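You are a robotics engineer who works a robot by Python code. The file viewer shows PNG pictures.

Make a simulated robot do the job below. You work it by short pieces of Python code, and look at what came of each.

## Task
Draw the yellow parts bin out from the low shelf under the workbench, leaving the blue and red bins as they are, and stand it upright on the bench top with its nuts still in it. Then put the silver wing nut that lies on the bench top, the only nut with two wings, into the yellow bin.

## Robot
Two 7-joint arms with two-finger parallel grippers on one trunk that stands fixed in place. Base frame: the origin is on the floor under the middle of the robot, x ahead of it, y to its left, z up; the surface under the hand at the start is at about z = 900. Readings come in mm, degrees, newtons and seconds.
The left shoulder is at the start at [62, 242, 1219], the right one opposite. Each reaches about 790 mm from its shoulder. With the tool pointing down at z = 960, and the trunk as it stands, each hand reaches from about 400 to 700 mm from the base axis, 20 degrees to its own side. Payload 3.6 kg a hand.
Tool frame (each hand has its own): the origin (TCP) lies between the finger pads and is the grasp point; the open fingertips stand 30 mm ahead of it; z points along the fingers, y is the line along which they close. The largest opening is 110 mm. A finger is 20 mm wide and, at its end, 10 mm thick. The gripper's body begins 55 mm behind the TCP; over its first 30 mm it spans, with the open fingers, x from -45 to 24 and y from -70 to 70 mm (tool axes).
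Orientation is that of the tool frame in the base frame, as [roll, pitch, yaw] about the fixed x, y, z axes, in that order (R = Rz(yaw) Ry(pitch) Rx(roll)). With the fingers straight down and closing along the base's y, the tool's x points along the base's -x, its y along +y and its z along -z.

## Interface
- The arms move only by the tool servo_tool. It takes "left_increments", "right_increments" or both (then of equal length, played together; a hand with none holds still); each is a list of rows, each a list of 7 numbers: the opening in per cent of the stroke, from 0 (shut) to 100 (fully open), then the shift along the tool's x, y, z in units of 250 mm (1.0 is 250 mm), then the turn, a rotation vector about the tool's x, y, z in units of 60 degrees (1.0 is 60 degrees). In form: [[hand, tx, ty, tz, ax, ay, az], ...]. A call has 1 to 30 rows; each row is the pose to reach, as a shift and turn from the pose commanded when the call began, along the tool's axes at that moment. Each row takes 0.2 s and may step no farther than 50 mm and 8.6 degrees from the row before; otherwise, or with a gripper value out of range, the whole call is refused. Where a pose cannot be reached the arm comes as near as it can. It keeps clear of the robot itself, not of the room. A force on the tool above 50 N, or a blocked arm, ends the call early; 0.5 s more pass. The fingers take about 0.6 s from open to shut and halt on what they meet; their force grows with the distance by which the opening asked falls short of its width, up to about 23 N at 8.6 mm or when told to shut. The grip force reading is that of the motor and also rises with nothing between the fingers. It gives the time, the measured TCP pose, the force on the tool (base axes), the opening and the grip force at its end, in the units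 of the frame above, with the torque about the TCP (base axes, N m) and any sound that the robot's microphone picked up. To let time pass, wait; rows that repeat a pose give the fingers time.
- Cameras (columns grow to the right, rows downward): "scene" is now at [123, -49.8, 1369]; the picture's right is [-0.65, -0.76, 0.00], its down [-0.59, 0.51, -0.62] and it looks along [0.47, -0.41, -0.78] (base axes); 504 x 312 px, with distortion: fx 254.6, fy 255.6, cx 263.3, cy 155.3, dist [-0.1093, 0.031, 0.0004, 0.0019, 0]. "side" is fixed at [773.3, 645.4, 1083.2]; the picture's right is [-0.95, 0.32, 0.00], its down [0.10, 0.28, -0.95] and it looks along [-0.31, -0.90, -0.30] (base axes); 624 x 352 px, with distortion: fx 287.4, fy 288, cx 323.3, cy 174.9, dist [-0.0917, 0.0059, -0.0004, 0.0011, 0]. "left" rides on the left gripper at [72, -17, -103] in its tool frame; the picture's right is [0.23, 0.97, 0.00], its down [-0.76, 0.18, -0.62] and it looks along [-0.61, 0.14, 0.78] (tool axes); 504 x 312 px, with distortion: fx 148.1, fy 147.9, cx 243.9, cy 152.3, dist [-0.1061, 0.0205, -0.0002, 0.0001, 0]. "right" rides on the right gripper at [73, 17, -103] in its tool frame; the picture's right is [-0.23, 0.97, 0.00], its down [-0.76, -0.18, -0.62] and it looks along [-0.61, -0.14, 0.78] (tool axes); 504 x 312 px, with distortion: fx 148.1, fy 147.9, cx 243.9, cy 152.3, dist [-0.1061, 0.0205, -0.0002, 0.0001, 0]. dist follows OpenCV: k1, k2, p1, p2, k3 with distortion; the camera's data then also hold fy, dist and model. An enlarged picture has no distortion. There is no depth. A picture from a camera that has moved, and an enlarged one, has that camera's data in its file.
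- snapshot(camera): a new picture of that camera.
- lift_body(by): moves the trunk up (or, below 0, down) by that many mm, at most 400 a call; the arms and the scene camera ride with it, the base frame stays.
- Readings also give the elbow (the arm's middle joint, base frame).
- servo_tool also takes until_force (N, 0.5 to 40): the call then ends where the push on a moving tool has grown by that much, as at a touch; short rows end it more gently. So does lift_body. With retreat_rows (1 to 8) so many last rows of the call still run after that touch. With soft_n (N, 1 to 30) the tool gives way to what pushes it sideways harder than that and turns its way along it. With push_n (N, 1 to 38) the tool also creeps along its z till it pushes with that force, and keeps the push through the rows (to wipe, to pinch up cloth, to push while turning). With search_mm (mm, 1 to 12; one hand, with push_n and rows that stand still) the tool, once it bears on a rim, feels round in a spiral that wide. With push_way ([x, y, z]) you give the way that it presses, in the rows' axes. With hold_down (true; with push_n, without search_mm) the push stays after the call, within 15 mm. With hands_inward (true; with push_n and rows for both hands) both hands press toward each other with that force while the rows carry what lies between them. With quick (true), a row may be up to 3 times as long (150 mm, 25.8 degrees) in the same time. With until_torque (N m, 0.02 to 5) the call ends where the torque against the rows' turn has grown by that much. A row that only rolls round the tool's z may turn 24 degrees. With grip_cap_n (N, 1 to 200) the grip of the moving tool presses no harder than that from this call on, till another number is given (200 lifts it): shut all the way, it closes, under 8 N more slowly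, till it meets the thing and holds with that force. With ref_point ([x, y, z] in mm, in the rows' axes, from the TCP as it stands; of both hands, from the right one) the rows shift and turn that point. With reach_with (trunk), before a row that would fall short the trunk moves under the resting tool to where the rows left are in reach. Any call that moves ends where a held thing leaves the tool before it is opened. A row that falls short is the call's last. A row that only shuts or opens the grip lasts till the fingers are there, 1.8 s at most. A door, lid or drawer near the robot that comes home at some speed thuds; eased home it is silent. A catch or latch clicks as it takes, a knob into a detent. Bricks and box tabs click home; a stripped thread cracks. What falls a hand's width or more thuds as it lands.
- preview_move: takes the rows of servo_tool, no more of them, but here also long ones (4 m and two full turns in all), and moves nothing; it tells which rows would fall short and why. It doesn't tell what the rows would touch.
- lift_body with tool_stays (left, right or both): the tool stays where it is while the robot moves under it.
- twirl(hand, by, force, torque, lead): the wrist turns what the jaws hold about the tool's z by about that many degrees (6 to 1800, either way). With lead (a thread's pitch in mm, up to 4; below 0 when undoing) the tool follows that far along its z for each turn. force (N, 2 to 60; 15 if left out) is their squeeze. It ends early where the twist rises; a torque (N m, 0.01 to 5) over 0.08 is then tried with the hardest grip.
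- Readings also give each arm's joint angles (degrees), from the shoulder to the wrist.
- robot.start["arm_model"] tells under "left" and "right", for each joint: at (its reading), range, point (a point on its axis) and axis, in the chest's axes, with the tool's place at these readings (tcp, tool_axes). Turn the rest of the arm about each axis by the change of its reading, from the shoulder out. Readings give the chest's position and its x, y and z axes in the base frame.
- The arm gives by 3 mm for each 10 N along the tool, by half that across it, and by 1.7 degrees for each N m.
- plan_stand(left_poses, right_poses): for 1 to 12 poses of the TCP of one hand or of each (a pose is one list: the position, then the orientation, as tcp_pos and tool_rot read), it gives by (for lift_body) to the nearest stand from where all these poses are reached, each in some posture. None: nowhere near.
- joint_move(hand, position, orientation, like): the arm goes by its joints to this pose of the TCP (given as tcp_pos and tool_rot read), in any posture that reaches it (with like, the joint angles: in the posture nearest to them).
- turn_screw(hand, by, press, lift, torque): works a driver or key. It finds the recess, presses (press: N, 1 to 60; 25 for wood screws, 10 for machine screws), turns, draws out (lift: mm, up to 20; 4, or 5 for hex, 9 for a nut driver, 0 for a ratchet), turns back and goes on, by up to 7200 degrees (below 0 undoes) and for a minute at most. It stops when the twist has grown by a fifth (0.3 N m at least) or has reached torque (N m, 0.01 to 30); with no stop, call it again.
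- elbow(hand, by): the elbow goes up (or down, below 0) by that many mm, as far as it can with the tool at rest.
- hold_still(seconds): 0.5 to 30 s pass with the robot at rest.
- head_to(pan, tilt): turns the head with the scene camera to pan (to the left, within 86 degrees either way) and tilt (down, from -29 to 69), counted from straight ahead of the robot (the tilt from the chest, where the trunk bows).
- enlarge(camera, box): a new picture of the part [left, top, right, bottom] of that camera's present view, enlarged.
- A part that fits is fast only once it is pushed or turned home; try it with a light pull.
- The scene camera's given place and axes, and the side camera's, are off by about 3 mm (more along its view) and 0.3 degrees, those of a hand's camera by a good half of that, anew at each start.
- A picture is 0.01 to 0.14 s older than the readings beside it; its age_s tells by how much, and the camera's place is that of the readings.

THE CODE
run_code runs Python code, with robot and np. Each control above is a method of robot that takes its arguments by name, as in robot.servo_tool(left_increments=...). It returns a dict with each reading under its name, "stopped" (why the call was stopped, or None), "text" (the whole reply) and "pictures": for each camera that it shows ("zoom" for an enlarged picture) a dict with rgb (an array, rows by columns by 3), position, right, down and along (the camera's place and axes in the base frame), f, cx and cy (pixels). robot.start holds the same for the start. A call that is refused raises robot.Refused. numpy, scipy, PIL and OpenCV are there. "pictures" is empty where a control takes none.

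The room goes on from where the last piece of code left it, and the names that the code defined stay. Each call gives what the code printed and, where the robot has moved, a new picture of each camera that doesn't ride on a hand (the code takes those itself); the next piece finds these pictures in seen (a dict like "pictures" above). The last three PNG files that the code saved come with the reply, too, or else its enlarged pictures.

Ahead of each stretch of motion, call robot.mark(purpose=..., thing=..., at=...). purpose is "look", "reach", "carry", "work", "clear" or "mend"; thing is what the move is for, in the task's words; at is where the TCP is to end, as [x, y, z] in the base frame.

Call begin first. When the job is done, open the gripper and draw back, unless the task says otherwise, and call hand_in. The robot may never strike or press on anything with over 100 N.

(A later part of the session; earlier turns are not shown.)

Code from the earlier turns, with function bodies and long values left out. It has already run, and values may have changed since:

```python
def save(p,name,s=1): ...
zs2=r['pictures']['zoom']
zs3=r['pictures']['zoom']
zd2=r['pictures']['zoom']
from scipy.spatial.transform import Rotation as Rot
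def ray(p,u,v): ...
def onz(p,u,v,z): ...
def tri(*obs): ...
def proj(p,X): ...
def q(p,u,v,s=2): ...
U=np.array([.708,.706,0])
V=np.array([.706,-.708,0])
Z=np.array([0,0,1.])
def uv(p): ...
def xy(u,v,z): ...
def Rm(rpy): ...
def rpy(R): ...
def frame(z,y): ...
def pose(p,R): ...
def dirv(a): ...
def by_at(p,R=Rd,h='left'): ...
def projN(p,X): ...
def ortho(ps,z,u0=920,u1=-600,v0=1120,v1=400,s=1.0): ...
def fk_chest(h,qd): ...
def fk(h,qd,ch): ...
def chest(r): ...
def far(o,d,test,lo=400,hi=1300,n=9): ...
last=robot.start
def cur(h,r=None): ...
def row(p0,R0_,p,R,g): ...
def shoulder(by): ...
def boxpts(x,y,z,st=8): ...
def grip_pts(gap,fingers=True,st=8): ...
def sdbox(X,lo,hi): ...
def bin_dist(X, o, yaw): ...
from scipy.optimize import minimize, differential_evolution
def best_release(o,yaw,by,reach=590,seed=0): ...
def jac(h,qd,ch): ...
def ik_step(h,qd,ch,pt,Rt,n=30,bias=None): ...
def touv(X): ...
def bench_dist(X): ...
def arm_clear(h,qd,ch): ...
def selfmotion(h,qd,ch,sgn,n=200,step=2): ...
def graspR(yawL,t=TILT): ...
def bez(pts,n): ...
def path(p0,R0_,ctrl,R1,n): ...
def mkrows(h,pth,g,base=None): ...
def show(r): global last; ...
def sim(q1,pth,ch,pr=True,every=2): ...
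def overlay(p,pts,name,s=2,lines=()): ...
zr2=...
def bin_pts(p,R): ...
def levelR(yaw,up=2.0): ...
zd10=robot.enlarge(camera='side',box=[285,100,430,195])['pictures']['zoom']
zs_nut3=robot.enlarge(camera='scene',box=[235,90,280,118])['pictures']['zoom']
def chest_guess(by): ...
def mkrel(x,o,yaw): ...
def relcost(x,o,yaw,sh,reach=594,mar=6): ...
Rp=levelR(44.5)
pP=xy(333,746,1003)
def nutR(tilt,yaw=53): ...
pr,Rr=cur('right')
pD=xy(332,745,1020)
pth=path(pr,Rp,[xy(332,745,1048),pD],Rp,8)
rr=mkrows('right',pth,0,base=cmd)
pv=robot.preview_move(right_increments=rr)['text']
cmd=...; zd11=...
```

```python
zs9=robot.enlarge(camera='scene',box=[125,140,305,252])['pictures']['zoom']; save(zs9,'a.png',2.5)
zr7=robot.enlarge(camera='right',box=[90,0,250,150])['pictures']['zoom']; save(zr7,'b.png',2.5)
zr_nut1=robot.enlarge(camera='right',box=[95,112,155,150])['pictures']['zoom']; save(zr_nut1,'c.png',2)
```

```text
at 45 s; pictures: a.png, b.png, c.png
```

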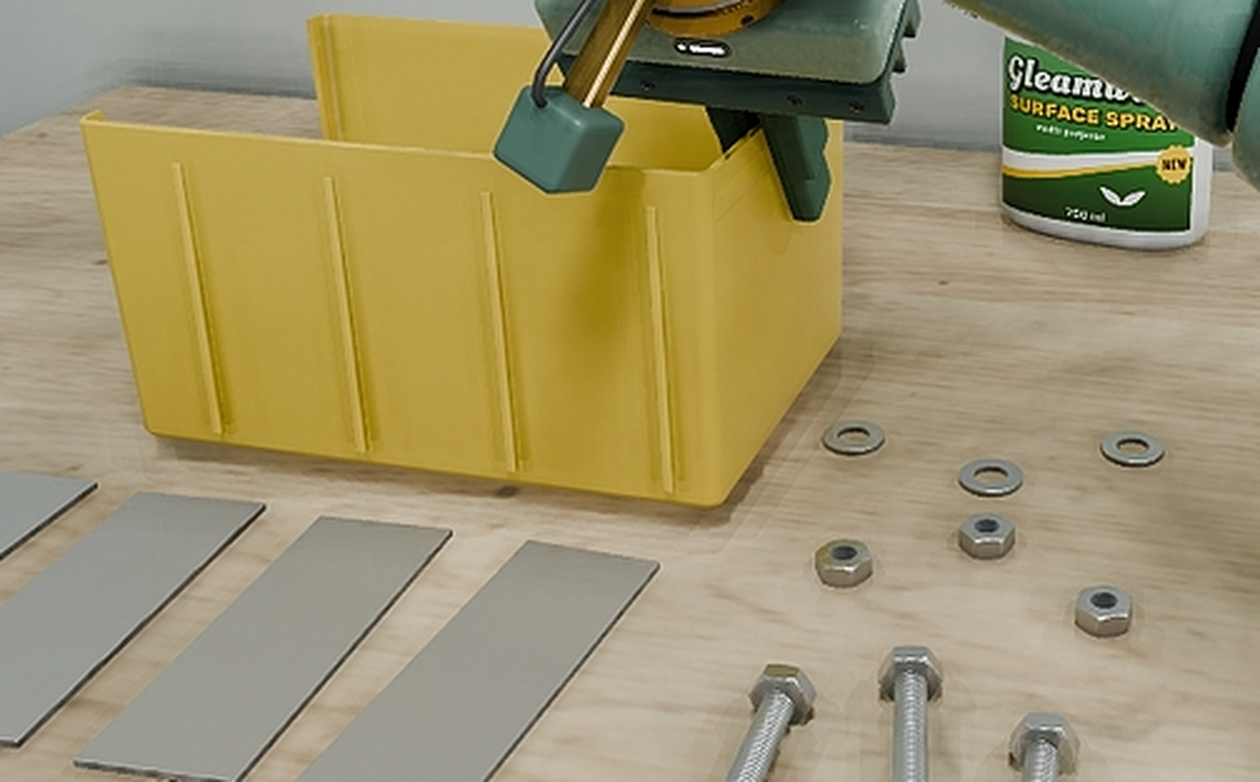

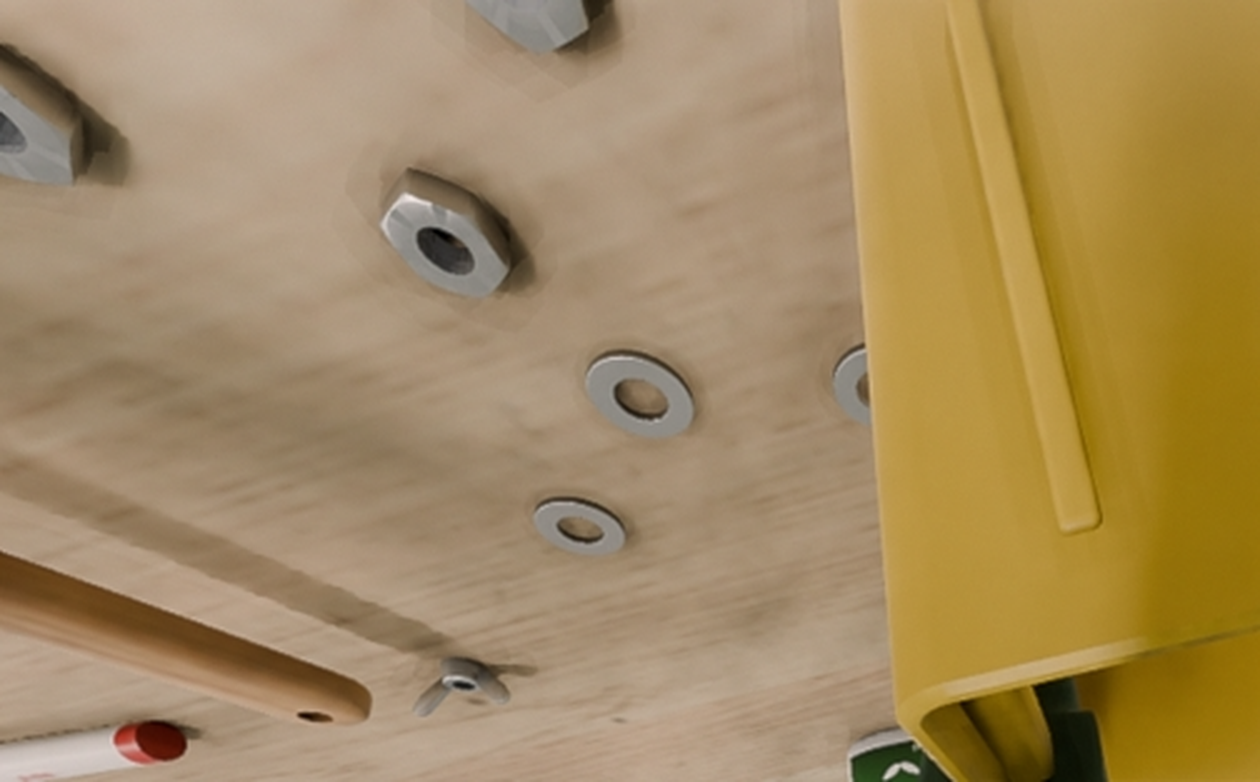

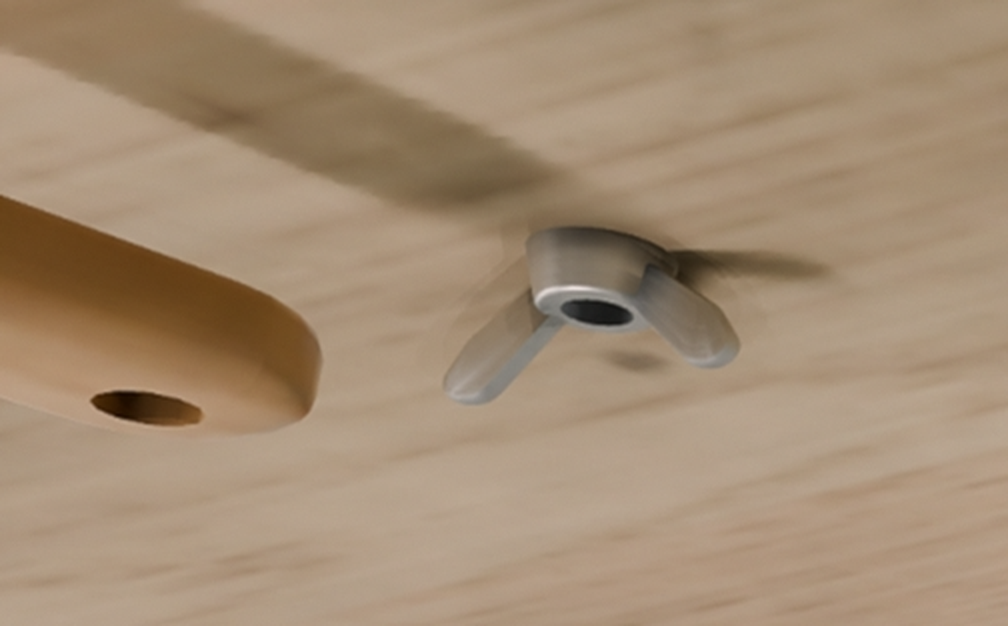

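```python
def T(n,*o):
    x,e=tri(*o); print(n,uv(x),e); return x
T('Bbot',q(zs9,718,505,2.5),q(zd11,880,460)); T('Dbot',q(zs9,148,431,2.5),q(zd11,458,567))
T('plate1 far right',q(zs9,660,562,2.5),q(zd11,892,493)); T('plate1 far left',q(zs9,529,540,2.5),q(zd11,817,515)); T('plate3',q(zs9,137,491,2.5),q(zd11,527,600))
T('washer1',q(zs9,854,436,2.5),(zs2,178,67),q(zd2,47,292,1.5))
T('washer2',q(zs9,990,476,2.5),(zs2,250,85),q(zr7,640,396,2.5)); T('washer3',q(zs9,1132,447,2.5),(zs2,320,61),q(zr7,580,527,2.5))
for z in (897,899,901): print(z,uv(onz(*q(zr7,640,396,2.5),z)),uv(onz(*q(zr7,580,527,2.5),z)))
T('Abot',q(zs9,842,330,2.5),q(zs9,842,330,2.5),(zd11,*(np.array(proj(zd11,xy(327,818,914))))))
wl=T('wing L',q(zs_nut3,397,268),q(zs3,308,190,1.5),q(zd2,224,180,1.5),q(zr_nut1,714,345)); wr=T('wing R',q(zs_nut3,577,297),q(zs3,417,205,1.5),q(zd2,272,172,1.5),q(zr_nut1,470,383))
T('nut hole',q(zr_nut1,597,311),q(zd2,250,192,1.5),q(zs_nut3,487,315))
T('brush hole',q(zr_nut1,146,407),q(zs_nut3,471,349),q(zd2,325,128,1.5))
```

```text
Bbot [333.2 677.1 912.4] [0.8, 0.8]
Dbot [556.6 679.  912.5] [0.0, 0.0]
plate1 far right [347.2 658.8 900.7] [0.1, 0.1]
plate1 far left [395.2 659.8 900.9] [0.6, 0.6]
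plate3 [546.8 657.9 900.6] [0.3, 0.3]
washer1 [308.2 754.4 899.2] [1.6, 2.8, 1.2]
washer2 [250.9 743.1 897.1] [2.6, 4.5, 4.8]
washer3 [203.4 774.7 898.4] [2.1, 4.7, 5.2]
897 [247.  748.4 897. ] [197.2 782.7 897. ]
899 [248.2 747.  899. ] [199.  780.9 899. ]
901 [249.3 745.6 901. ] [200.7 779.  901. ]
Abot [331.5 812.8 915.2] [0.0, 0.0, 0.0]
wing L [119.4 823.9 913.3] [2.8, 3.3, 1.9, 7.3]
wing R [ 88.8 819.  913.3] [2.9, 3.3, 1.1, 7.0]
nut hole [103.7 822.3 906.6] [5.8, 2.5, 3.6]
brush hole [101.5 777.6 938.4] [5.8, 4.2, 1.8]
at 45 s; pictures: none, as the robot has not moved
```

```python
pr,Rr=cur('right'); base=(pr.copy(),Rp)
pth=[(pr+U*min(2,k*.7)-Z*dz,Rp) for k,dz in enumerate((4,8,11,13,15,17,19,21,23),1)]
rr=mkrows('right',pth,0,base=base)
show(robot.servo_tool(right_increments=rr,until_force=3.5))
zd12=robot.enlarge(camera='side',box=[130,80,300,180])['pictures']['zoom']; save(zd12,'a.png',2)
```

```text
right rows 9 max step 4.1 mm 0.0 deg
stopped stopped in row 7 (right hand): the force on the tool changed by as much as was asked; the commanded pose now lies on the row's line, as far along as the tool got t 47.1
  left_tcp_pos [404.9, 225.0, 833.4]
  left_tool_rot [-180.0, -0.4, -179.9]
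  left_force [0.0, -0.5, -0.3]
  left_torque [-0.02, -0.02, -0.04]
  left_finger_gap 109.9
  left_gripper_force 0.0
  left_joint angles [116.7, 60.3, -98.8, 137.7, 124.0, -103.7, 109.7]
  left_elbow [313.0, 496.4, 1042.5]
  right_tcp_pos [760.2, -293.4, 1007.0]
  right_tool_rot [178.0, 34.9, 133.6]
  right_force [0.6, -0.4, -2.3]
  right_torque [-0.21, 0.34, 0.0]
  right_finger_gap 2.9
  right_gripper_force 23.0
  right_joint angles [121.2, 22.8, -85.2, 52.5, 97.4, -113.5, 108.6]
  right_elbow [424.7, -336.1, 1089.4]
  right joints allow a turn about the tool's z of [60.0, -280.0]
  trunk travel left (down, up) [-143.0, 620.0]
  chest position [115.8, 1.2, 1029.8]
  chest axes [[0.9466, 0.0001, -0.3223], [0.0, 1.0, 0.0], [0.3223, 0.0, 0.9466]]
  head pan, tilt [-32.0, 18.1]
  stopped in row 7 (right hand) the force on the tool changed by as much as was asked; the commanded pose now lies on the row's line, as far along as the tool got
  R tcp uv [ 331.1  744.4 1007. ] elbow uv [  63.4  537.8 1089.4]  L elbow uv [ 572.1 -130.5 1042.5]
  clear (101, 135, 77)
at 47 s; pictures: scene, side, a.png
```

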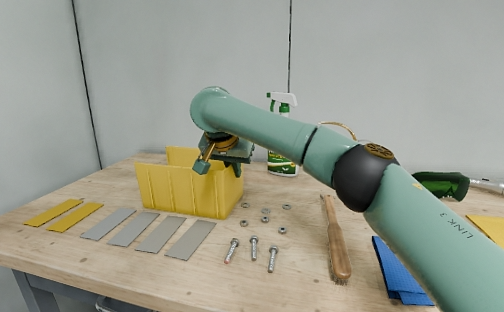

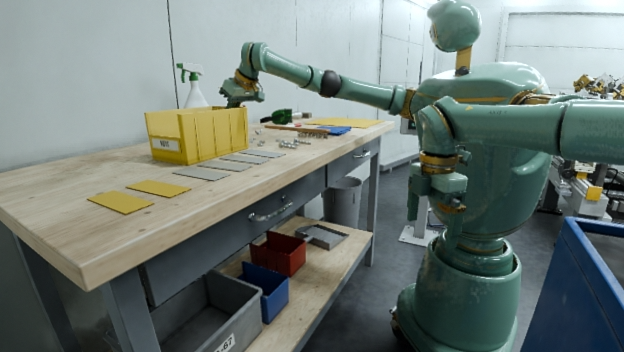

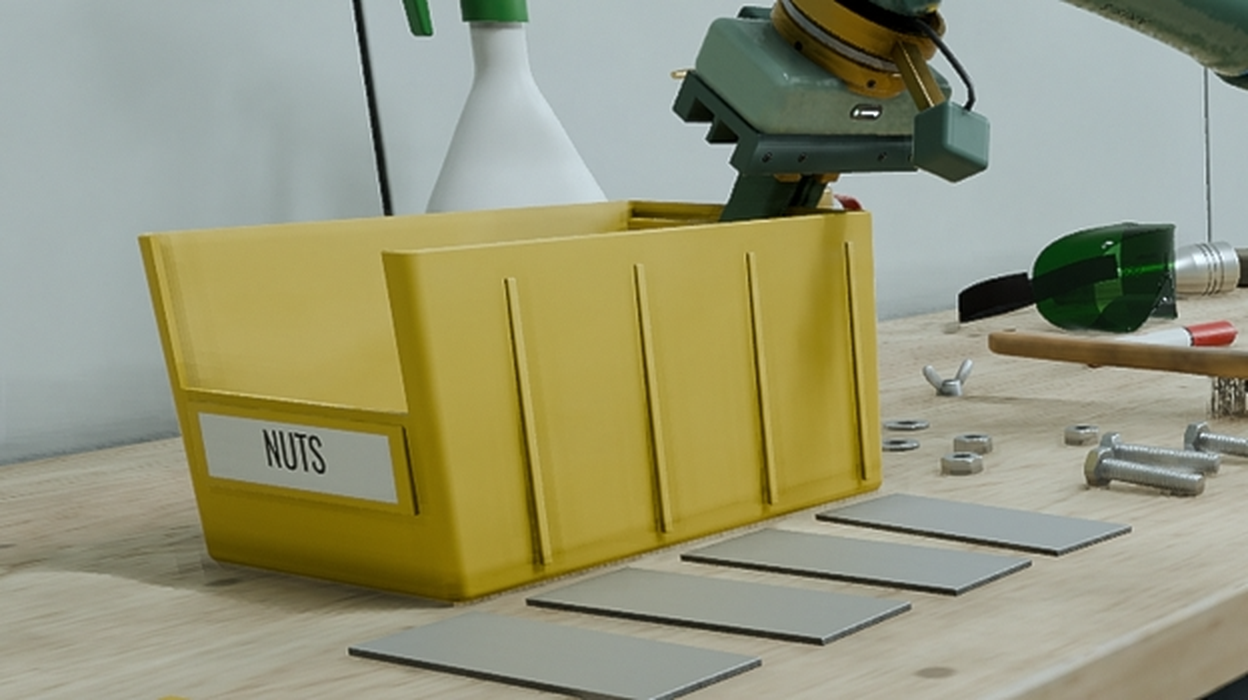

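```python
def finger_lines(p,R,gap):
    L=[]
    for s in (1,-1):
        c=[np.array([x,s*(gap/2+y),30]) for x,y in ((-10,0),(10,0),(10,10),(-10,10))]
        for i in range(4): L.append((p+R@c[i],p+R@c[(i+1)%4]))
        for x in (-10,10): L.append((p+R@np.array([x,s*gap/2,30]),p+R@np.array([x,s*gap/2,-30])))
    return L
overlay(zr2,{},'a.png',2,finger_lines(np.array([510.3,-181.1,417.5]),Rm([179.8,35.1,144.5]),49.8))
overlay(zd10,{},'b.png',2,finger_lines(np.array([407.9,-68.3,989.5]),Rm([177.8,35.0,143.6]),2.9))
zs10=robot.enlarge(camera='scene',box=[205,145,275,190])['pictures']['zoom']
overlay(zs10,{},'c.png',2,finger_lines(*cur('right'),2.9))
```

```text
at 47 s; pictures: a.png, b.png, c.png
```

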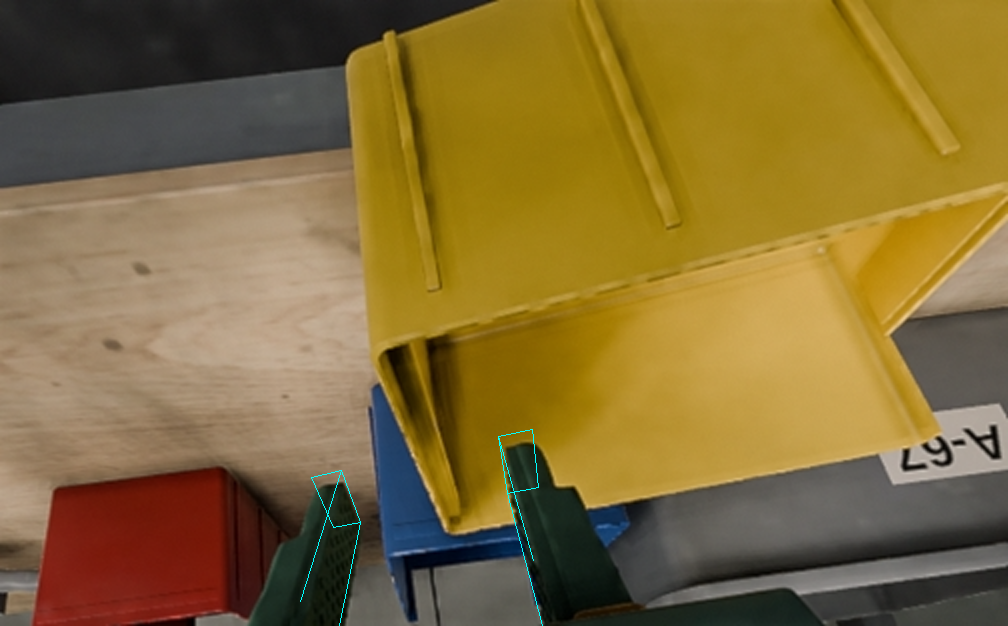

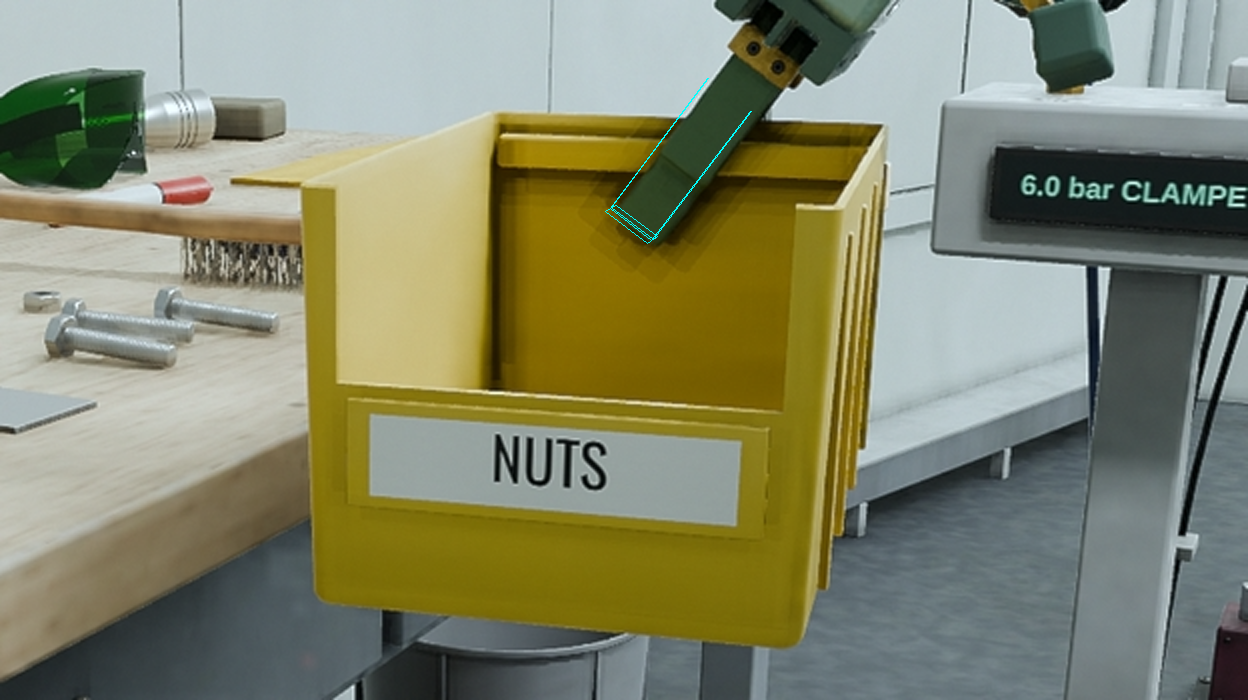

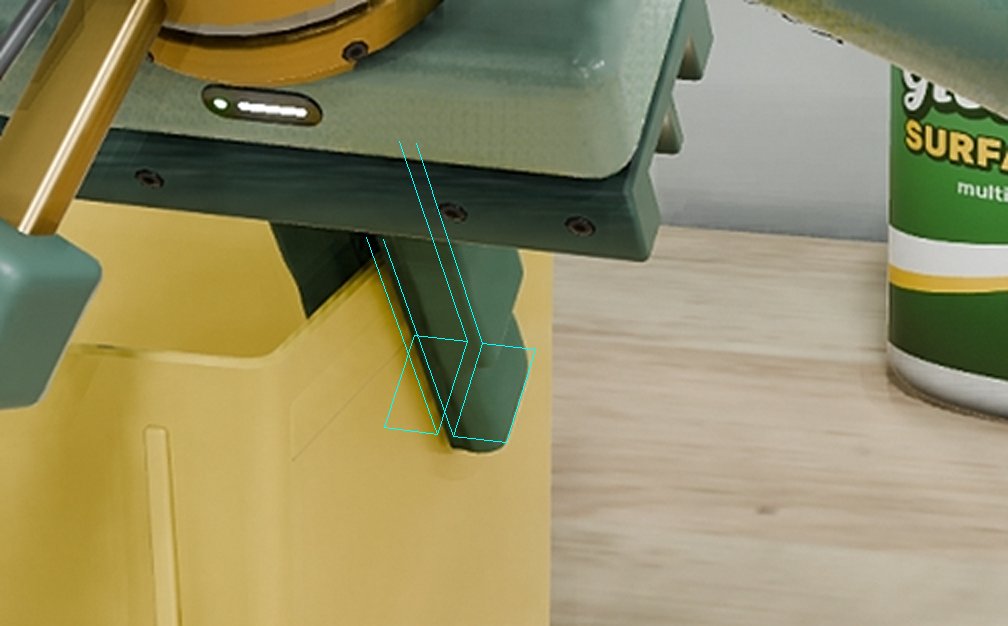

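```python
pr,Rr=cur('right'); base=(pr.copy(),Rp)
pdn=pr-Z*1.5
nut=xy(104.2,822,900); Rn=graspR(36.5,10)
pn=nut+Z*7.5-Rn[:,2]*30+V*0.0
# aim the pad's middle line through the wings' widest point (z 915)
pn=nut+Z*15-Rn[:,2]*22.5
print('grasp',uv(pn),'tip z',(pn+Rn[:,2]*30)[2])
pup=pdn-Rp[:,2]*62
ppre=pn-Rn[:,2]*55
pthA=[(pdn,Rp),(pdn,Rp),(pdn,Rp)]+[(pdn-Rp[:,2]*d,Rp) for d in (12,35,62)]
gA=[0,25,40,42,44,46]
pthB=path(pup,Rp,[pup-Rp[:,2]*45,xy(115,790,1090),ppre],Rn,11)
binO=xy(330.5,746,900)
GPo=grip_pts(56,st=8)
print('bin clearance',[round(bin_dist(GPo@R.T+p,binO,44.6).min()) for p,R in pthA+pthB])
sim(np.array(last['right_joint angles']),pthA+pthB+[(pn,Rn)],chest(last),every=4)
rr=mkrows('right',pthA+pthB,gA+[52]*len(pthB),base=base)
pv=robot.preview_move(right_increments=rr)['text']; print(pv)
```

```text
grasp [104.7 817.9 937.2] tip z 907.6139418524084
bin clearance [12, 12, 12, 20, 20, 20, 17, 20, 29, 51, 77, 102, 124, 137, 146, 150, 151]
    [ 331.1  744.4 1005.5] [ 121.   23.  -85.   53.   97. -113.  109.] el [  63.4  538.7 1088.7] (100, 134, 74) e0.000
    [ 330.2  724.3 1034.2] [ 124.   23.  -85.   56.  102. -119.  113.] el [  60.7  535.9 1104. ] (108, 149, 103) e0.000
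    [ 273.9  718.7 1077.7] [ 130.   30.  -84.   61.  117. -131.  119.] el [  19.4  545.1 1127.9] (117, 173, 146) e0.000
    [ 160.5  772.5 1057. ] [ 129.   44.  -83.   59.  126. -136.  113.] el [ -51.4  564.7 1112. ] (108, 157, 125) e0.000
    [106.1 808.4 991.3] [ 122.   49.  -81.   52.  125. -132.  102.] el [ -70.8  573.1 1080.2] (93, 125, 60) e0.000
    [104.7 817.9 937.2] [ 115.   51.  -79.   54.  118. -123.   97.] el [ -78.2  576.9 1053. ] (79, 98, 6) e0.000
right rows 17 max step 33.0 mm 3.0 deg
every row is in reach
at 47 s; pictures: scene, side
```

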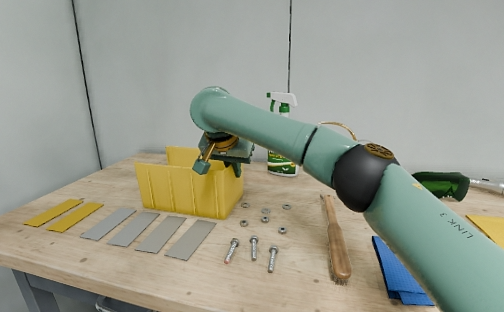

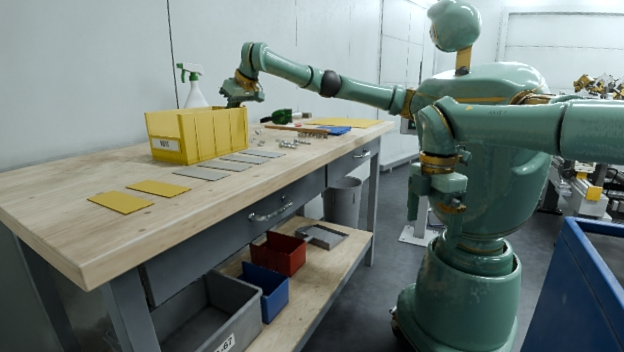

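```python
robot.mark(purpose='clear',thing='yellow parts bin',at=[float(a) for a in pup])
r=robot.servo_tool(right_increments=mkrows('right',pthA,gA,base=base)); last=r
print(r['stopped'],r['right_finger_gap'],r['right_force'],uv(r['right_tcp_pos']))
if r['stopped'] is None and abs(r['right_force'][2])<2.5:
    robot.mark(purpose='reach',thing='silver wing nut',at=[float(a) for a in pn])
    show(robot.servo_tool(right_increments=mkrows('right',pthB,52,base=pthA[-1]))); cmd=pthB[-1]
    pr,Rr=cur('right'); FL=finger_lines(pr,Rr,last['right_finger_gap'])
    zr8=robot.enlarge(camera='right',box=[180,70,320,160])['pictures']['zoom']; overlay(zr8,{'n':nut+Z*10},'a.png',2,FL)
    zd13=robot.enlarge(camera='side',box=[215,85,305,145])['pictures']['zoom']; overlay(zd13,{'n':nut+Z*10},'b.png',2,FL)
    zs11=robot.enlarge(camera='scene',box=[270,140,380,215])['pictures']['zoom']; overlay(zs11,{'n':nut+Z*10},'c.png',2,FL)
```

```text
right rows 6 max step 27.0 mm 0.0 deg
None 50.9 [-0.2, 0.5, -0.1] [ 329.5  710.4 1056.3]
right rows 11 max step 33.0 mm 3.0 deg
stopped None t 52.1
  left_tcp_pos [404.7, 224.9, 833.7]
  left_tool_rot [-180.0, -0.4, -179.9]
  left_force [0.3, -0.2, 0.2]
  left_torque [0.01, -0.02, 0.01]
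  left_finger_gap 109.9
  left_gripper_force 0.0
  left_joint angles [116.7, 60.3, -98.8, 137.7, 124.0, -103.7, 109.6]
  left_elbow [313.0, 496.4, 1042.5]
  right_tcp_pos [647.7, -496.8, 994.0]
  right_tool_rot [-179.5, 10.1, 126.6]
  right_force [0.1, 0.0, -0.7]
  right_torque [0.0, 0.02, -0.01]
  right_finger_gap 56.7
  right_gripper_force 0.0
  right_joint angles [122.4, 48.3, -81.1, 51.7, 125.2, -133.0, 102.8]
  right_elbow [354.8, -455.0, 1081.5]
  right joints allow a turn about the tool's z of [80.0, -290.0]
  trunk travel left (down, up) [-143.0, 620.0]
  chest position [115.5, 1.1, 1029.9]
  chest axes [[0.9468, 0.0, -0.322], [0.0, 1.0, 0.0001], [0.322, -0.0001, 0.9468]]
  head pan, tilt [-32.0, 18.1]
  R tcp uv [107.8 809.  994. ] elbow uv [ -70.   572.6 1081.5]  L elbow uv [ 572.1 -130.5 1042.5]
  clear (94, 127, 63)
at 52 s; pictures: scene, side, a.png, b.png, c.png
```

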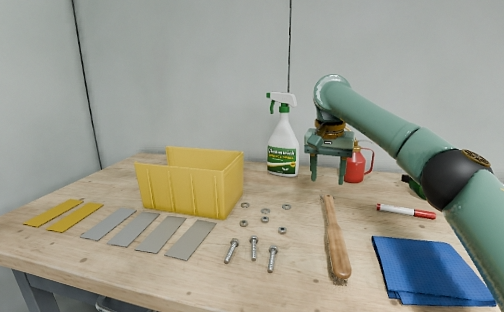

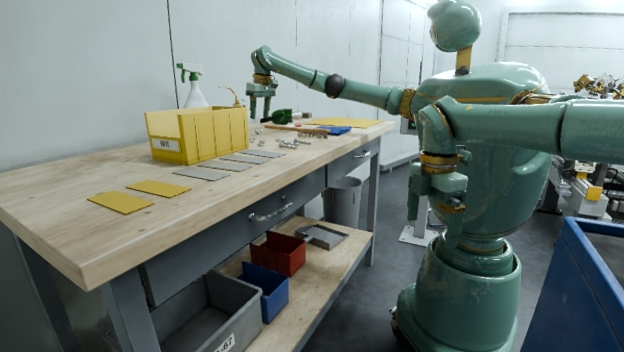

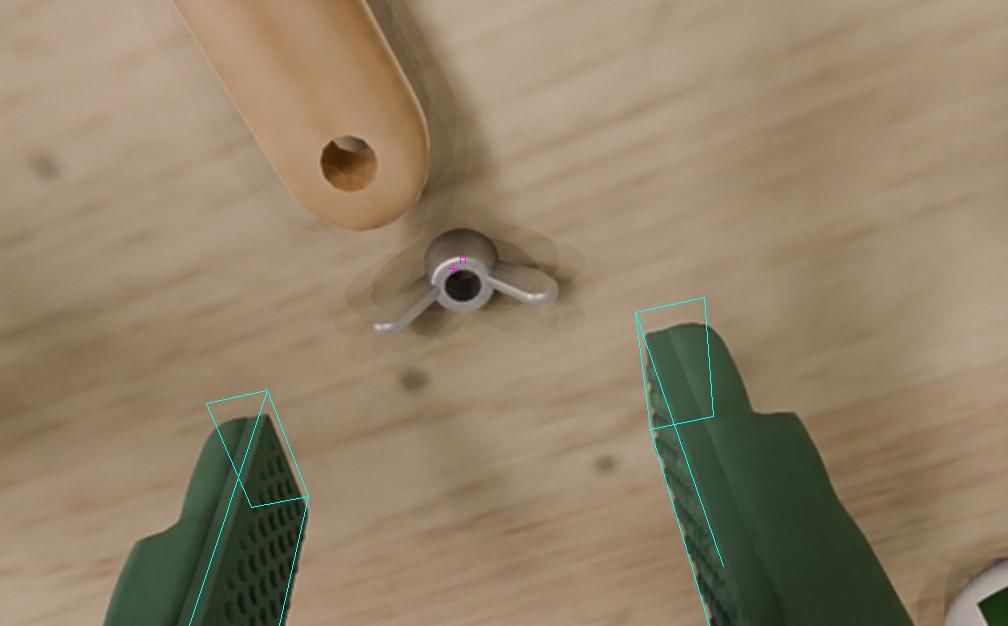

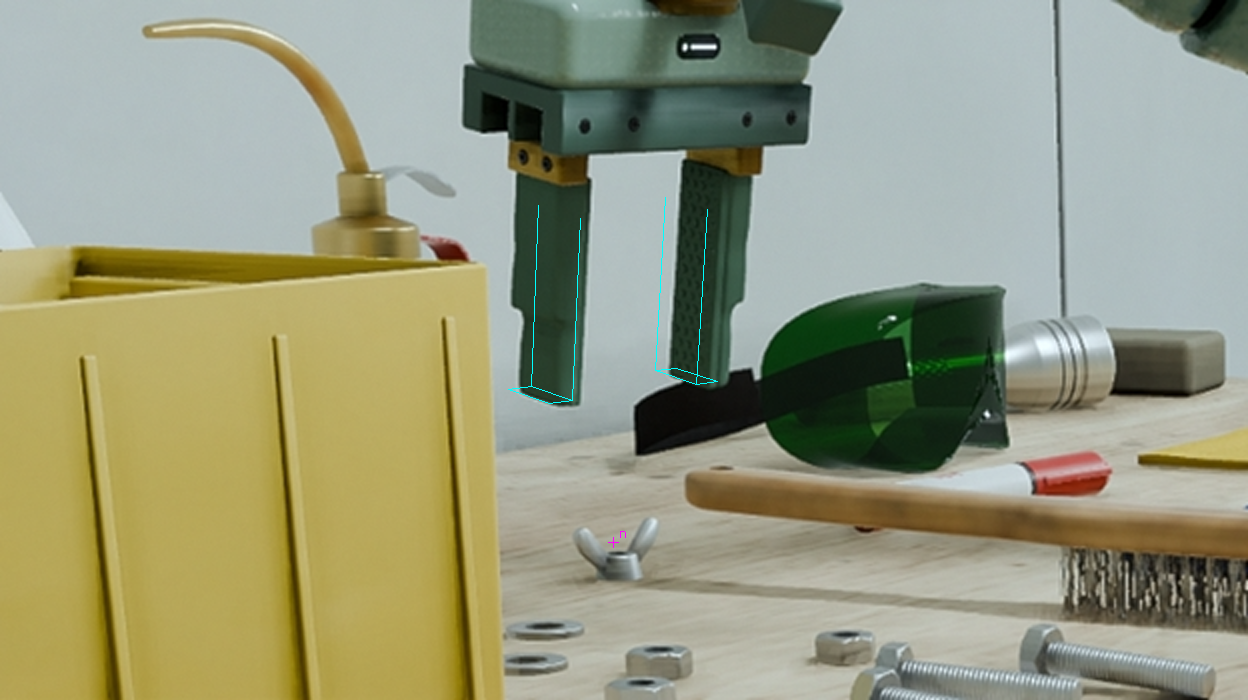

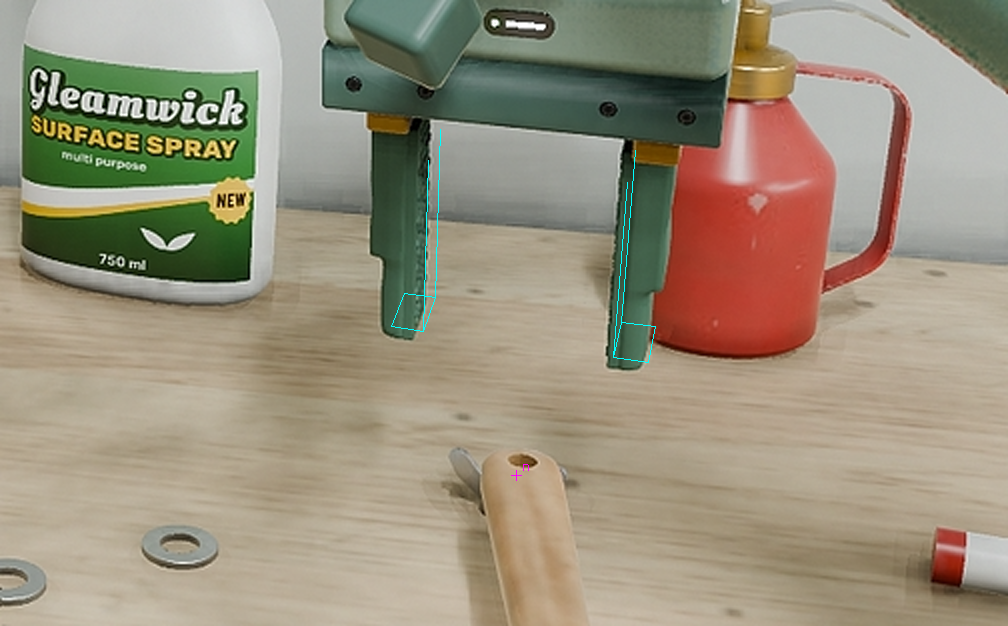

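```python
pr,Rr=cur('right'); base=(pr.copy(),Rn)
pn=xy(104.2,822,913.5)-Rn[:,2]*22; print(uv(pn),'tip',uv(pn+Rn[:,2]*30))
pth=path(pr,Rn,[pn],Rn,5)
rr=mkrows('right',pth+[pth[-1]]*2,[52,52,50,48,46,46,0],base=base)
show(robot.servo_tool(right_increments=rr,grip_cap_n=12)); cmd=pth[-1]
zr9=robot.enlarge(camera='right',box=[190,90,310,170])['pictures']['zoom']; save(zr9,'a.png',2)
zd14=robot.enlarge(camera='side',box=[228,105,298,145])['pictures']['zoom']; save(zd14,'b.png',2)
```

```text
[104.7 818.  935.2] tip [104.  823.1 905.6]
right rows 7 max step 14.8 mm 0.0 deg
stopped None t 54.6
  left_tcp_pos [404.6, 225.0, 833.6]
  left_tool_rot [-180.0, -0.4, -179.9]
  left_force [0.0, -0.1, -0.4]
  left_mean force [0.07, -0.07, -0.09]
  left_torque [0.0, 0.04, -0.01]
  left_finger_gap 109.9
  left_gripper_force 0.1
  left_joint angles [116.7, 60.3, -98.8, 137.7, 124.0, -103.7, 109.6]
  left_elbow [313.0, 496.4, 1042.5]
  right_tcp_pos [652.7, -506.2, 934.5]
  right_tool_rot [-179.5, 9.9, 126.6]
  right_force [0.0, -0.6, 1.7]
  right_mean force [0.09, 0.2, 0.33]
  right_torque [-0.03, 0.0, 0.01]
  right_finger_gap 37.0
  right_gripper_force 10.2
  right_joint angles [114.8, 50.8, -79.5, 54.4, 118.4, -123.4, 97.8]
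  right_elbow [351.9, -462.2, 1053.4]
  right joints allow a turn about the tool's z of [80.0, -280.0]
  trunk travel left (down, up) [-143.0, 620.0]
  chest position [115.7, -0.4, 1030.0]
  chest axes [[0.9468, 0.0, -0.3218], [0.0, 1.0, 0.0], [0.3218, 0.0, 0.9468]]
  head pan, tilt [-32.0, 18.1]
  R tcp uv [104.7 819.2 934.5] elbow uv [ -77.2  575.7 1053.4]  L elbow uv [ 572.1 -130.5 1042.5]
  clear (79, 97, 3)
at 55 s; pictures: scene, side, a.png, b.png
```

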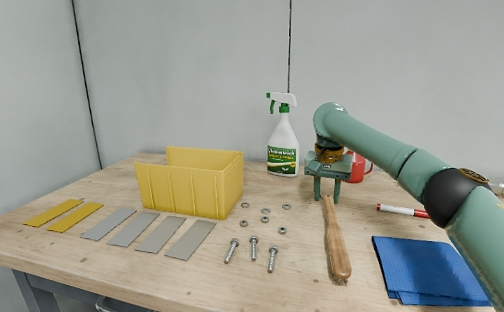

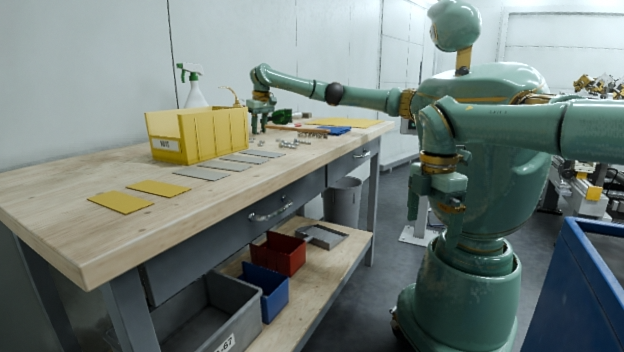

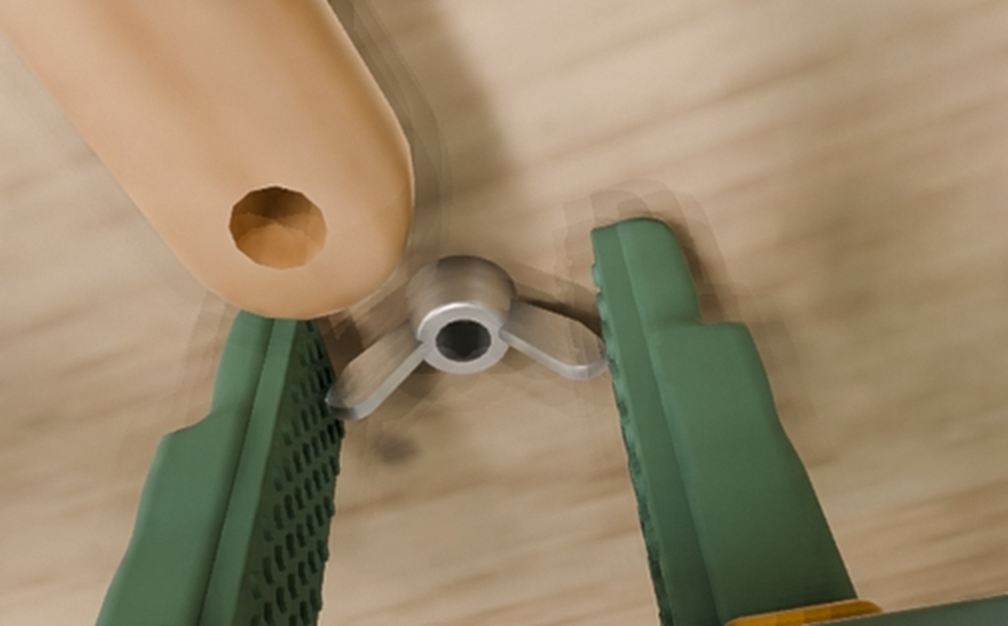

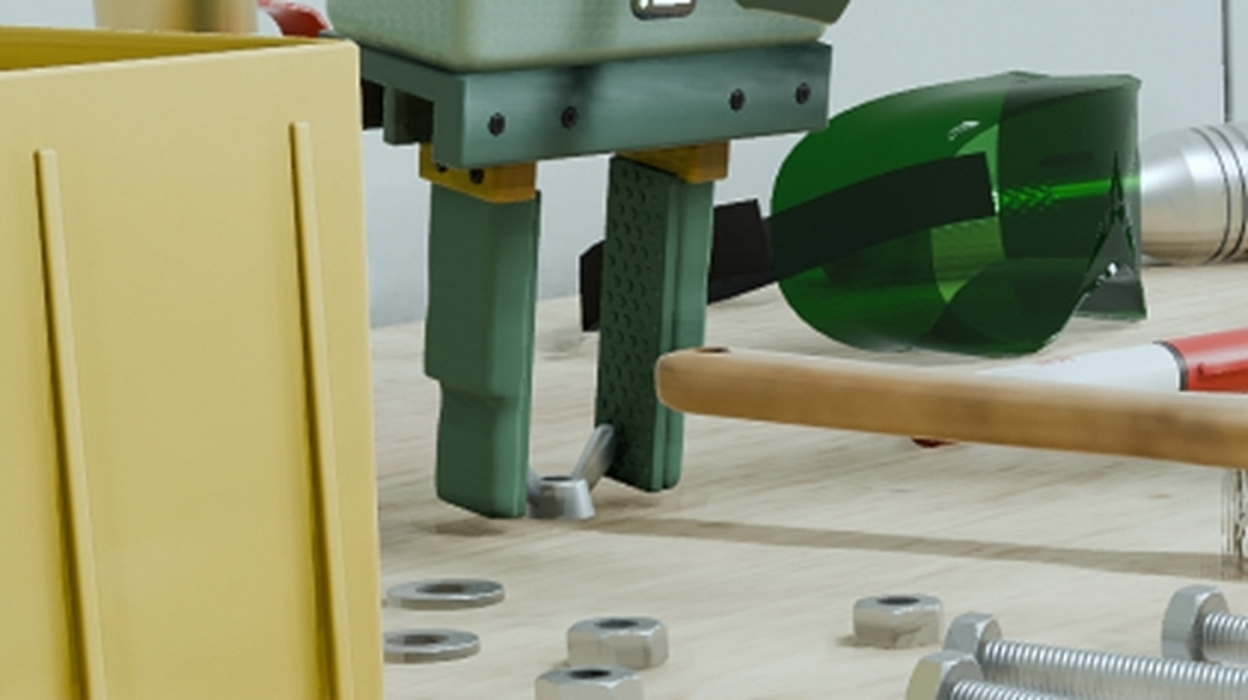

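```python
zs12=robot.enlarge(camera='scene',box=[125,135,265,225])['pictures']['zoom']
zd15=robot.enlarge(camera='side',box=[135,90,275,175])['pictures']['zoom']
def binlines(o,yaw,L=233,W=73,Hh=124.5):
    Rb=Rot.from_euler('z',yaw,degrees=True).as_matrix(); c=[(0,-W),(L,-W),(L,W),(0,W)]; out=[]
    for i in range(4):
        a,b=c[i],c[(i+1)%4]
        for z in (0,Hh): out.append((o+Rb@[*a,z],o+Rb@[*b,z]))
        out.append((o+Rb@[*a,0],o+Rb@[*a,Hh]))
    return out
overlay(zs12,{},'a.png',2.5,binlines(binO,44.6)); overlay(zd15,{},'b.png',2,binlines(binO,44.6))
ch=chest(last); sh=ch[0]+ch[1]@np.array([19.5,-241.5,0]); print(uv(sh))
def grip_pts2(gap,st=7):
    h=gap/2; L=[]
    for s in (1,-1):
        yy=lambda a,b: tuple(sorted((s*a,s*b)))
        L+= [boxpts((-10,10),yy(h,h+10),(8,30),st),boxpts((-10,10),yy(h,h+15),(-42,8),st),boxpts((-13,13),yy(h-2,h+16),(-55,-42),st)]
    L+=[boxpts((-22,24),(-64,64),(-80,-55),st),boxpts((-45,-20),(-32,32),(-108,-55),st),boxpts((-25,25),(-64,64),(-112,-80),st)]
    Rc=np.array([[-.23,.97,0],[-.76,-.18,-.62],[-.61,-.14,.78]]).T
    L.append(boxpts((-19,19),(-19,19),(-28,3),st)@Rc.T+[73,17,-103])
    return np.vstack(L)
GP=grip_pts2(48)
res=[]
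for x0 in ([68,21,70,-25,-7,1],[70,15,70,-22,-10,20],[75,4,68,-22,-13,33],[70,15,70,-25,-10,-15]):
    x=np.array(x0,float)
    for k in range(2):
        s=minimize(relcost,x,args=(binO,44.6,sh,596,7),method='Nelder-Mead',options=dict(maxfev=500,initial_simplex=np.vstack([x,x+np.diag([6,6,6,4,4,8])]))); x=s.x
    res.append((s.fun,x)); print(round(s.fun,1),x)
```

```text
[ -75.8  266.  1023.7]
68.9 [ 64.7  18.6  68.9 -24.5  -7.8   9.5]
68.4 [ 72.1  18.   68.4 -20.  -13.8  23.2]
67.2 [ 74.1   2.1  67.2 -20.9 -17.3  40.7]
70.6 [ 58.9  14.8  70.6 -27.8  -4.5  -3. ]
at 55 s; pictures: a.png, b.png
```

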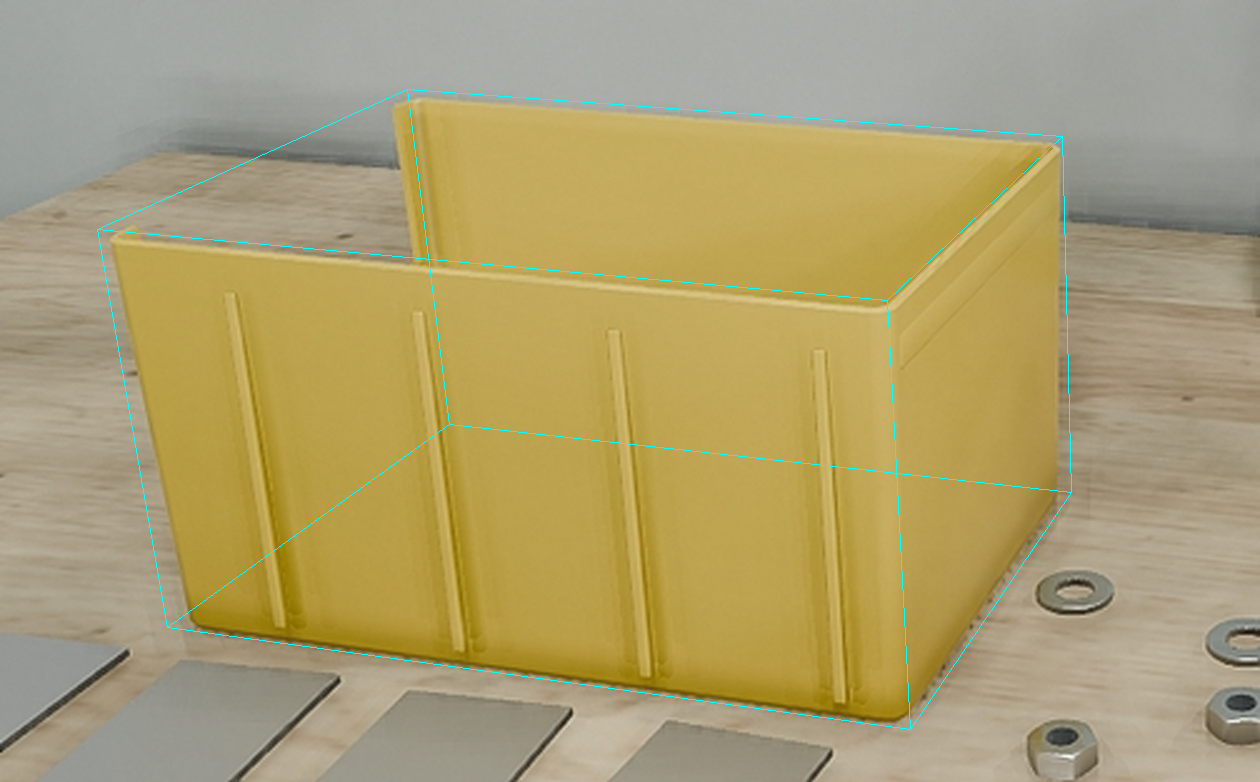

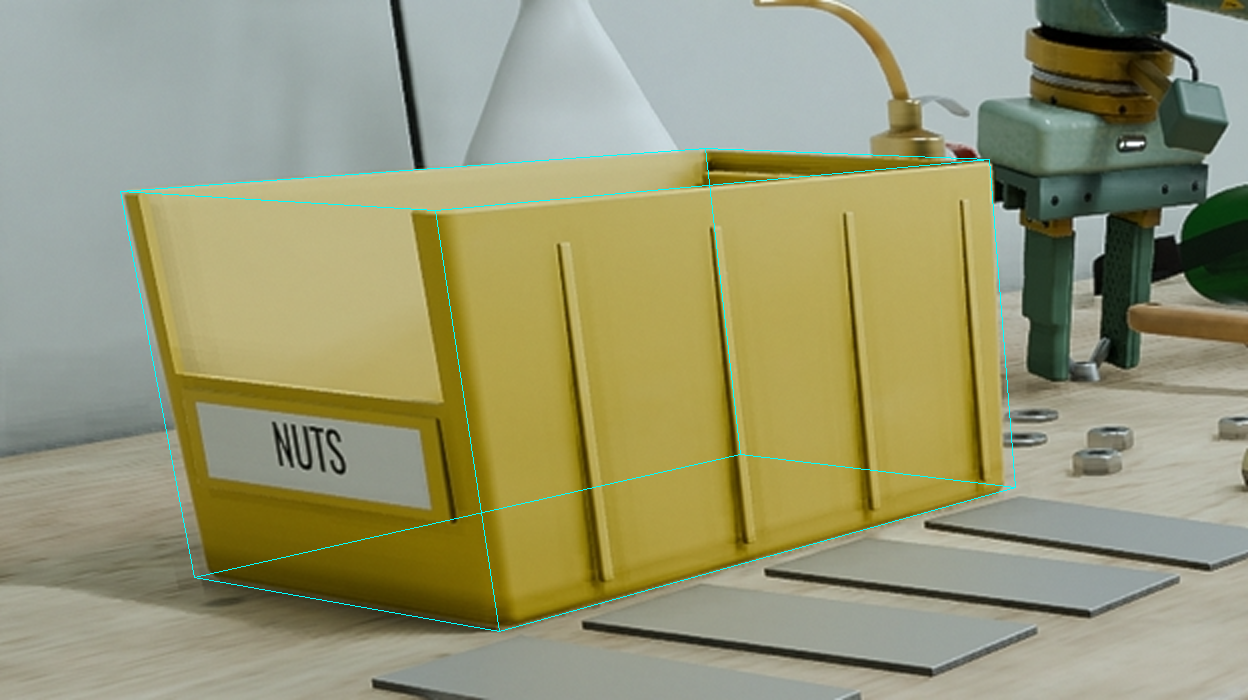

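```python
xr=res[0][1]; prel,Rrel=mkrel(xr,binO,44.6); print(uv(prel),rpy(Rrel))
pr,Rr=cur('right'); base=(pr.copy(),Rn)
pin=prel-Rrel[:,2]*75
up=[(pr-Rn[:,2]*d,Rn) for d in (8,25,48)]
arc=path(up[-1][0],Rn,[xy(110,790,1110),pin-Rrel[:,2]*70-U*30,pin],Rrel,11)
dn=path(pin,Rrel,[prel],Rrel,5)
pth=up+arc+dn
NUT=boxpts((-9,9),(-19,19),(14,37),6); GN=np.vstack([grip_pts2(37),NUT])
print('bin clearance',[round(bin_dist(GN@R.T+p,binO,44.6).min()) for p,R in pth])
print('max v',[round(touv(GN@R.T+p)[:,1].max()) for p,R in pth])
sim(np.array(last['right_joint angles']),pth,ch,every=4)
rr=mkrows('right',pth,0,base=base)
pv=robot.preview_move(right_increments=rr)['text']; print(pv)
```

```text
[391.6 715.  996. ] [175.9  25.3 141.5]
bin clearance [156, 156, 156, 156, 154, 147, 135, 105, 75, 51, 36, 27, 19, 11, 10, 10, 10, 10, 7]
max v [857, 854, 850, 844, 833, 816, 795, 773, 752, 733, 717, 708, 705, 710, 715, 722, 730, 737, 741]
    [104.9 817.8 942.4] [ 116.   50.  -79.   54.  119. -124.   98.] el [ -78.1  577.7 1055.8] (81, 101, 11) e0.000
    [ 119.   796.9 1027.5] [ 126.   47.  -81.   53.  127. -136.  105.] el [ -67.   570.7 1096.5] (101, 141, 96) e0.000
    [ 236.9  725.7 1095.4] [ 132.   33.  -82.   54.  130. -138.  114.] el [   2.3  547.2 1138.1] (120, 183, 162) e0.000
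    [ 368.1  679.8 1078.4] [ 128.   12.  -79.   38.  113. -124.  103.] el [ 104.6  497.8 1133.2] (126, 178, 145) e0.000
    [ 388.2  703.3 1021.4] [ 123.   10.  -80.   32.  104. -112.   94.] el [ 121.3  495.9 1104.7] (114, 150, 88) e0.000
    [391.6 715.  996. ] [ 121.    9.  -81.   29.  101. -107.   90.] el [ 127.6  494.2 1092.7] (108, 138, 62) e0.000
right rows 19 max step 42.3 mm 2.6 deg
every row is in reach
at 55 s; pictures: scene, side
```

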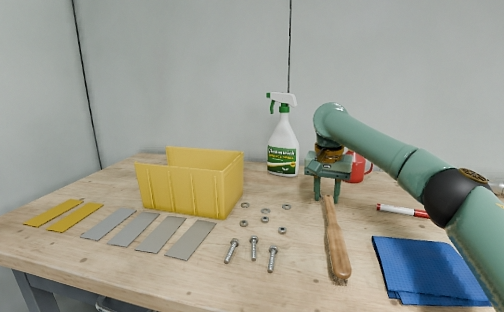

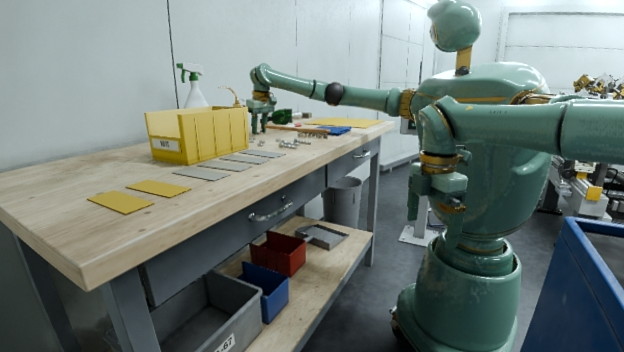

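```python
pin=prel-Rrel[:,2]*75+V*12+U*2
up=[(pr+Z*d,Rn) for d in (8,25,48)]
arc=path(up[-1][0],Rn,[xy(110,800,1120),pin+Z*75-U*25,pin],Rrel,12)
dn=path(pin,Rrel,[prel],Rrel,5)
pth=up+arc
print('bin clearance',[round(bin_dist(GN@R.T+p,binO,44.6).min()) for p,R in pth+dn])
pv=robot.preview_move(right_increments=mkrows('right',pth+dn,0,base=base))['text']; print(pv)
if pv.startswith('every'):
    robot.mark(purpose='carry',thing='silver wing nut',at=[float(a) for a in prel])
    show(robot.servo_tool(right_increments=mkrows('right',pth,0,base=base))); cmd=pth[-1]
    save(robot.enlarge(camera='right',box=[130,30,400,200])['pictures']['zoom'],'a.png',2)
    save(robot.enlarge(camera='side',box=[150,45,290,135])['pictures']['zoom'],'b.png',2)
    save(robot.enlarge(camera='scene',box=[140,90,280,190])['pictures']['zoom'],'c.png',2)
```

```text
bin clearance [156, 157, 157, 158, 156, 151, 144, 117, 90, 66, 48, 41, 30, 24, 21, 19, 15, 14, 11, 7]
right rows 20 max step 39.2 mm 2.3 deg
every row is in reach
right rows 15 max step 39.2 mm 2.3 deg
stopped None t 58.0
  left_tcp_pos [404.7, 224.9, 833.7]
  left_tool_rot [-180.0, -0.4, -179.9]
  left_force [-0.3, 0.4, -0.1]
  left_torque [-0.02, 0.0, -0.03]
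  left_finger_gap 109.9
  left_gripper_force 0.0
  left_joint angles [116.7, 60.3, -98.8, 137.7, 124.0, -103.7, 109.7]
  left_elbow [313.0, 496.4, 1042.5]
  right_tcp_pos [762.9, -220.9, 1060.8]
  right_tool_rot [176.4, 25.4, 141.9]
  right_force [0.3, 0.6, -0.7]
  right_torque [-0.01, -0.02, -0.01]
  right_finger_gap 37.0
  right_gripper_force 11.2
  right_joint angles [127.1, 6.9, -79.5, 27.1, 106.5, -116.6, 93.0]
  right_elbow [430.0, -253.6, 1127.8]
  right joints allow a turn about the tool's z of [80.0, -260.0]
  trunk travel left (down, up) [-143.0, 620.0]
  chest position [115.9, -0.5, 1029.9]
  chest axes [[0.9467, 0.0, -0.322], [0.0001, 1.0, 0.0001], [0.322, -0.0001, 0.9467]]
  head pan, tilt [-32.0, 18.1]
  R tcp uv [ 384.2  695.  1060.8] elbow uv [ 125.4  483.1 1127.8]  L elbow uv [ 572.1 -130.5 1042.5]
  clear (126, 172, 129)
at 58 s; pictures: scene, side, a.png, b.png, c.png
```

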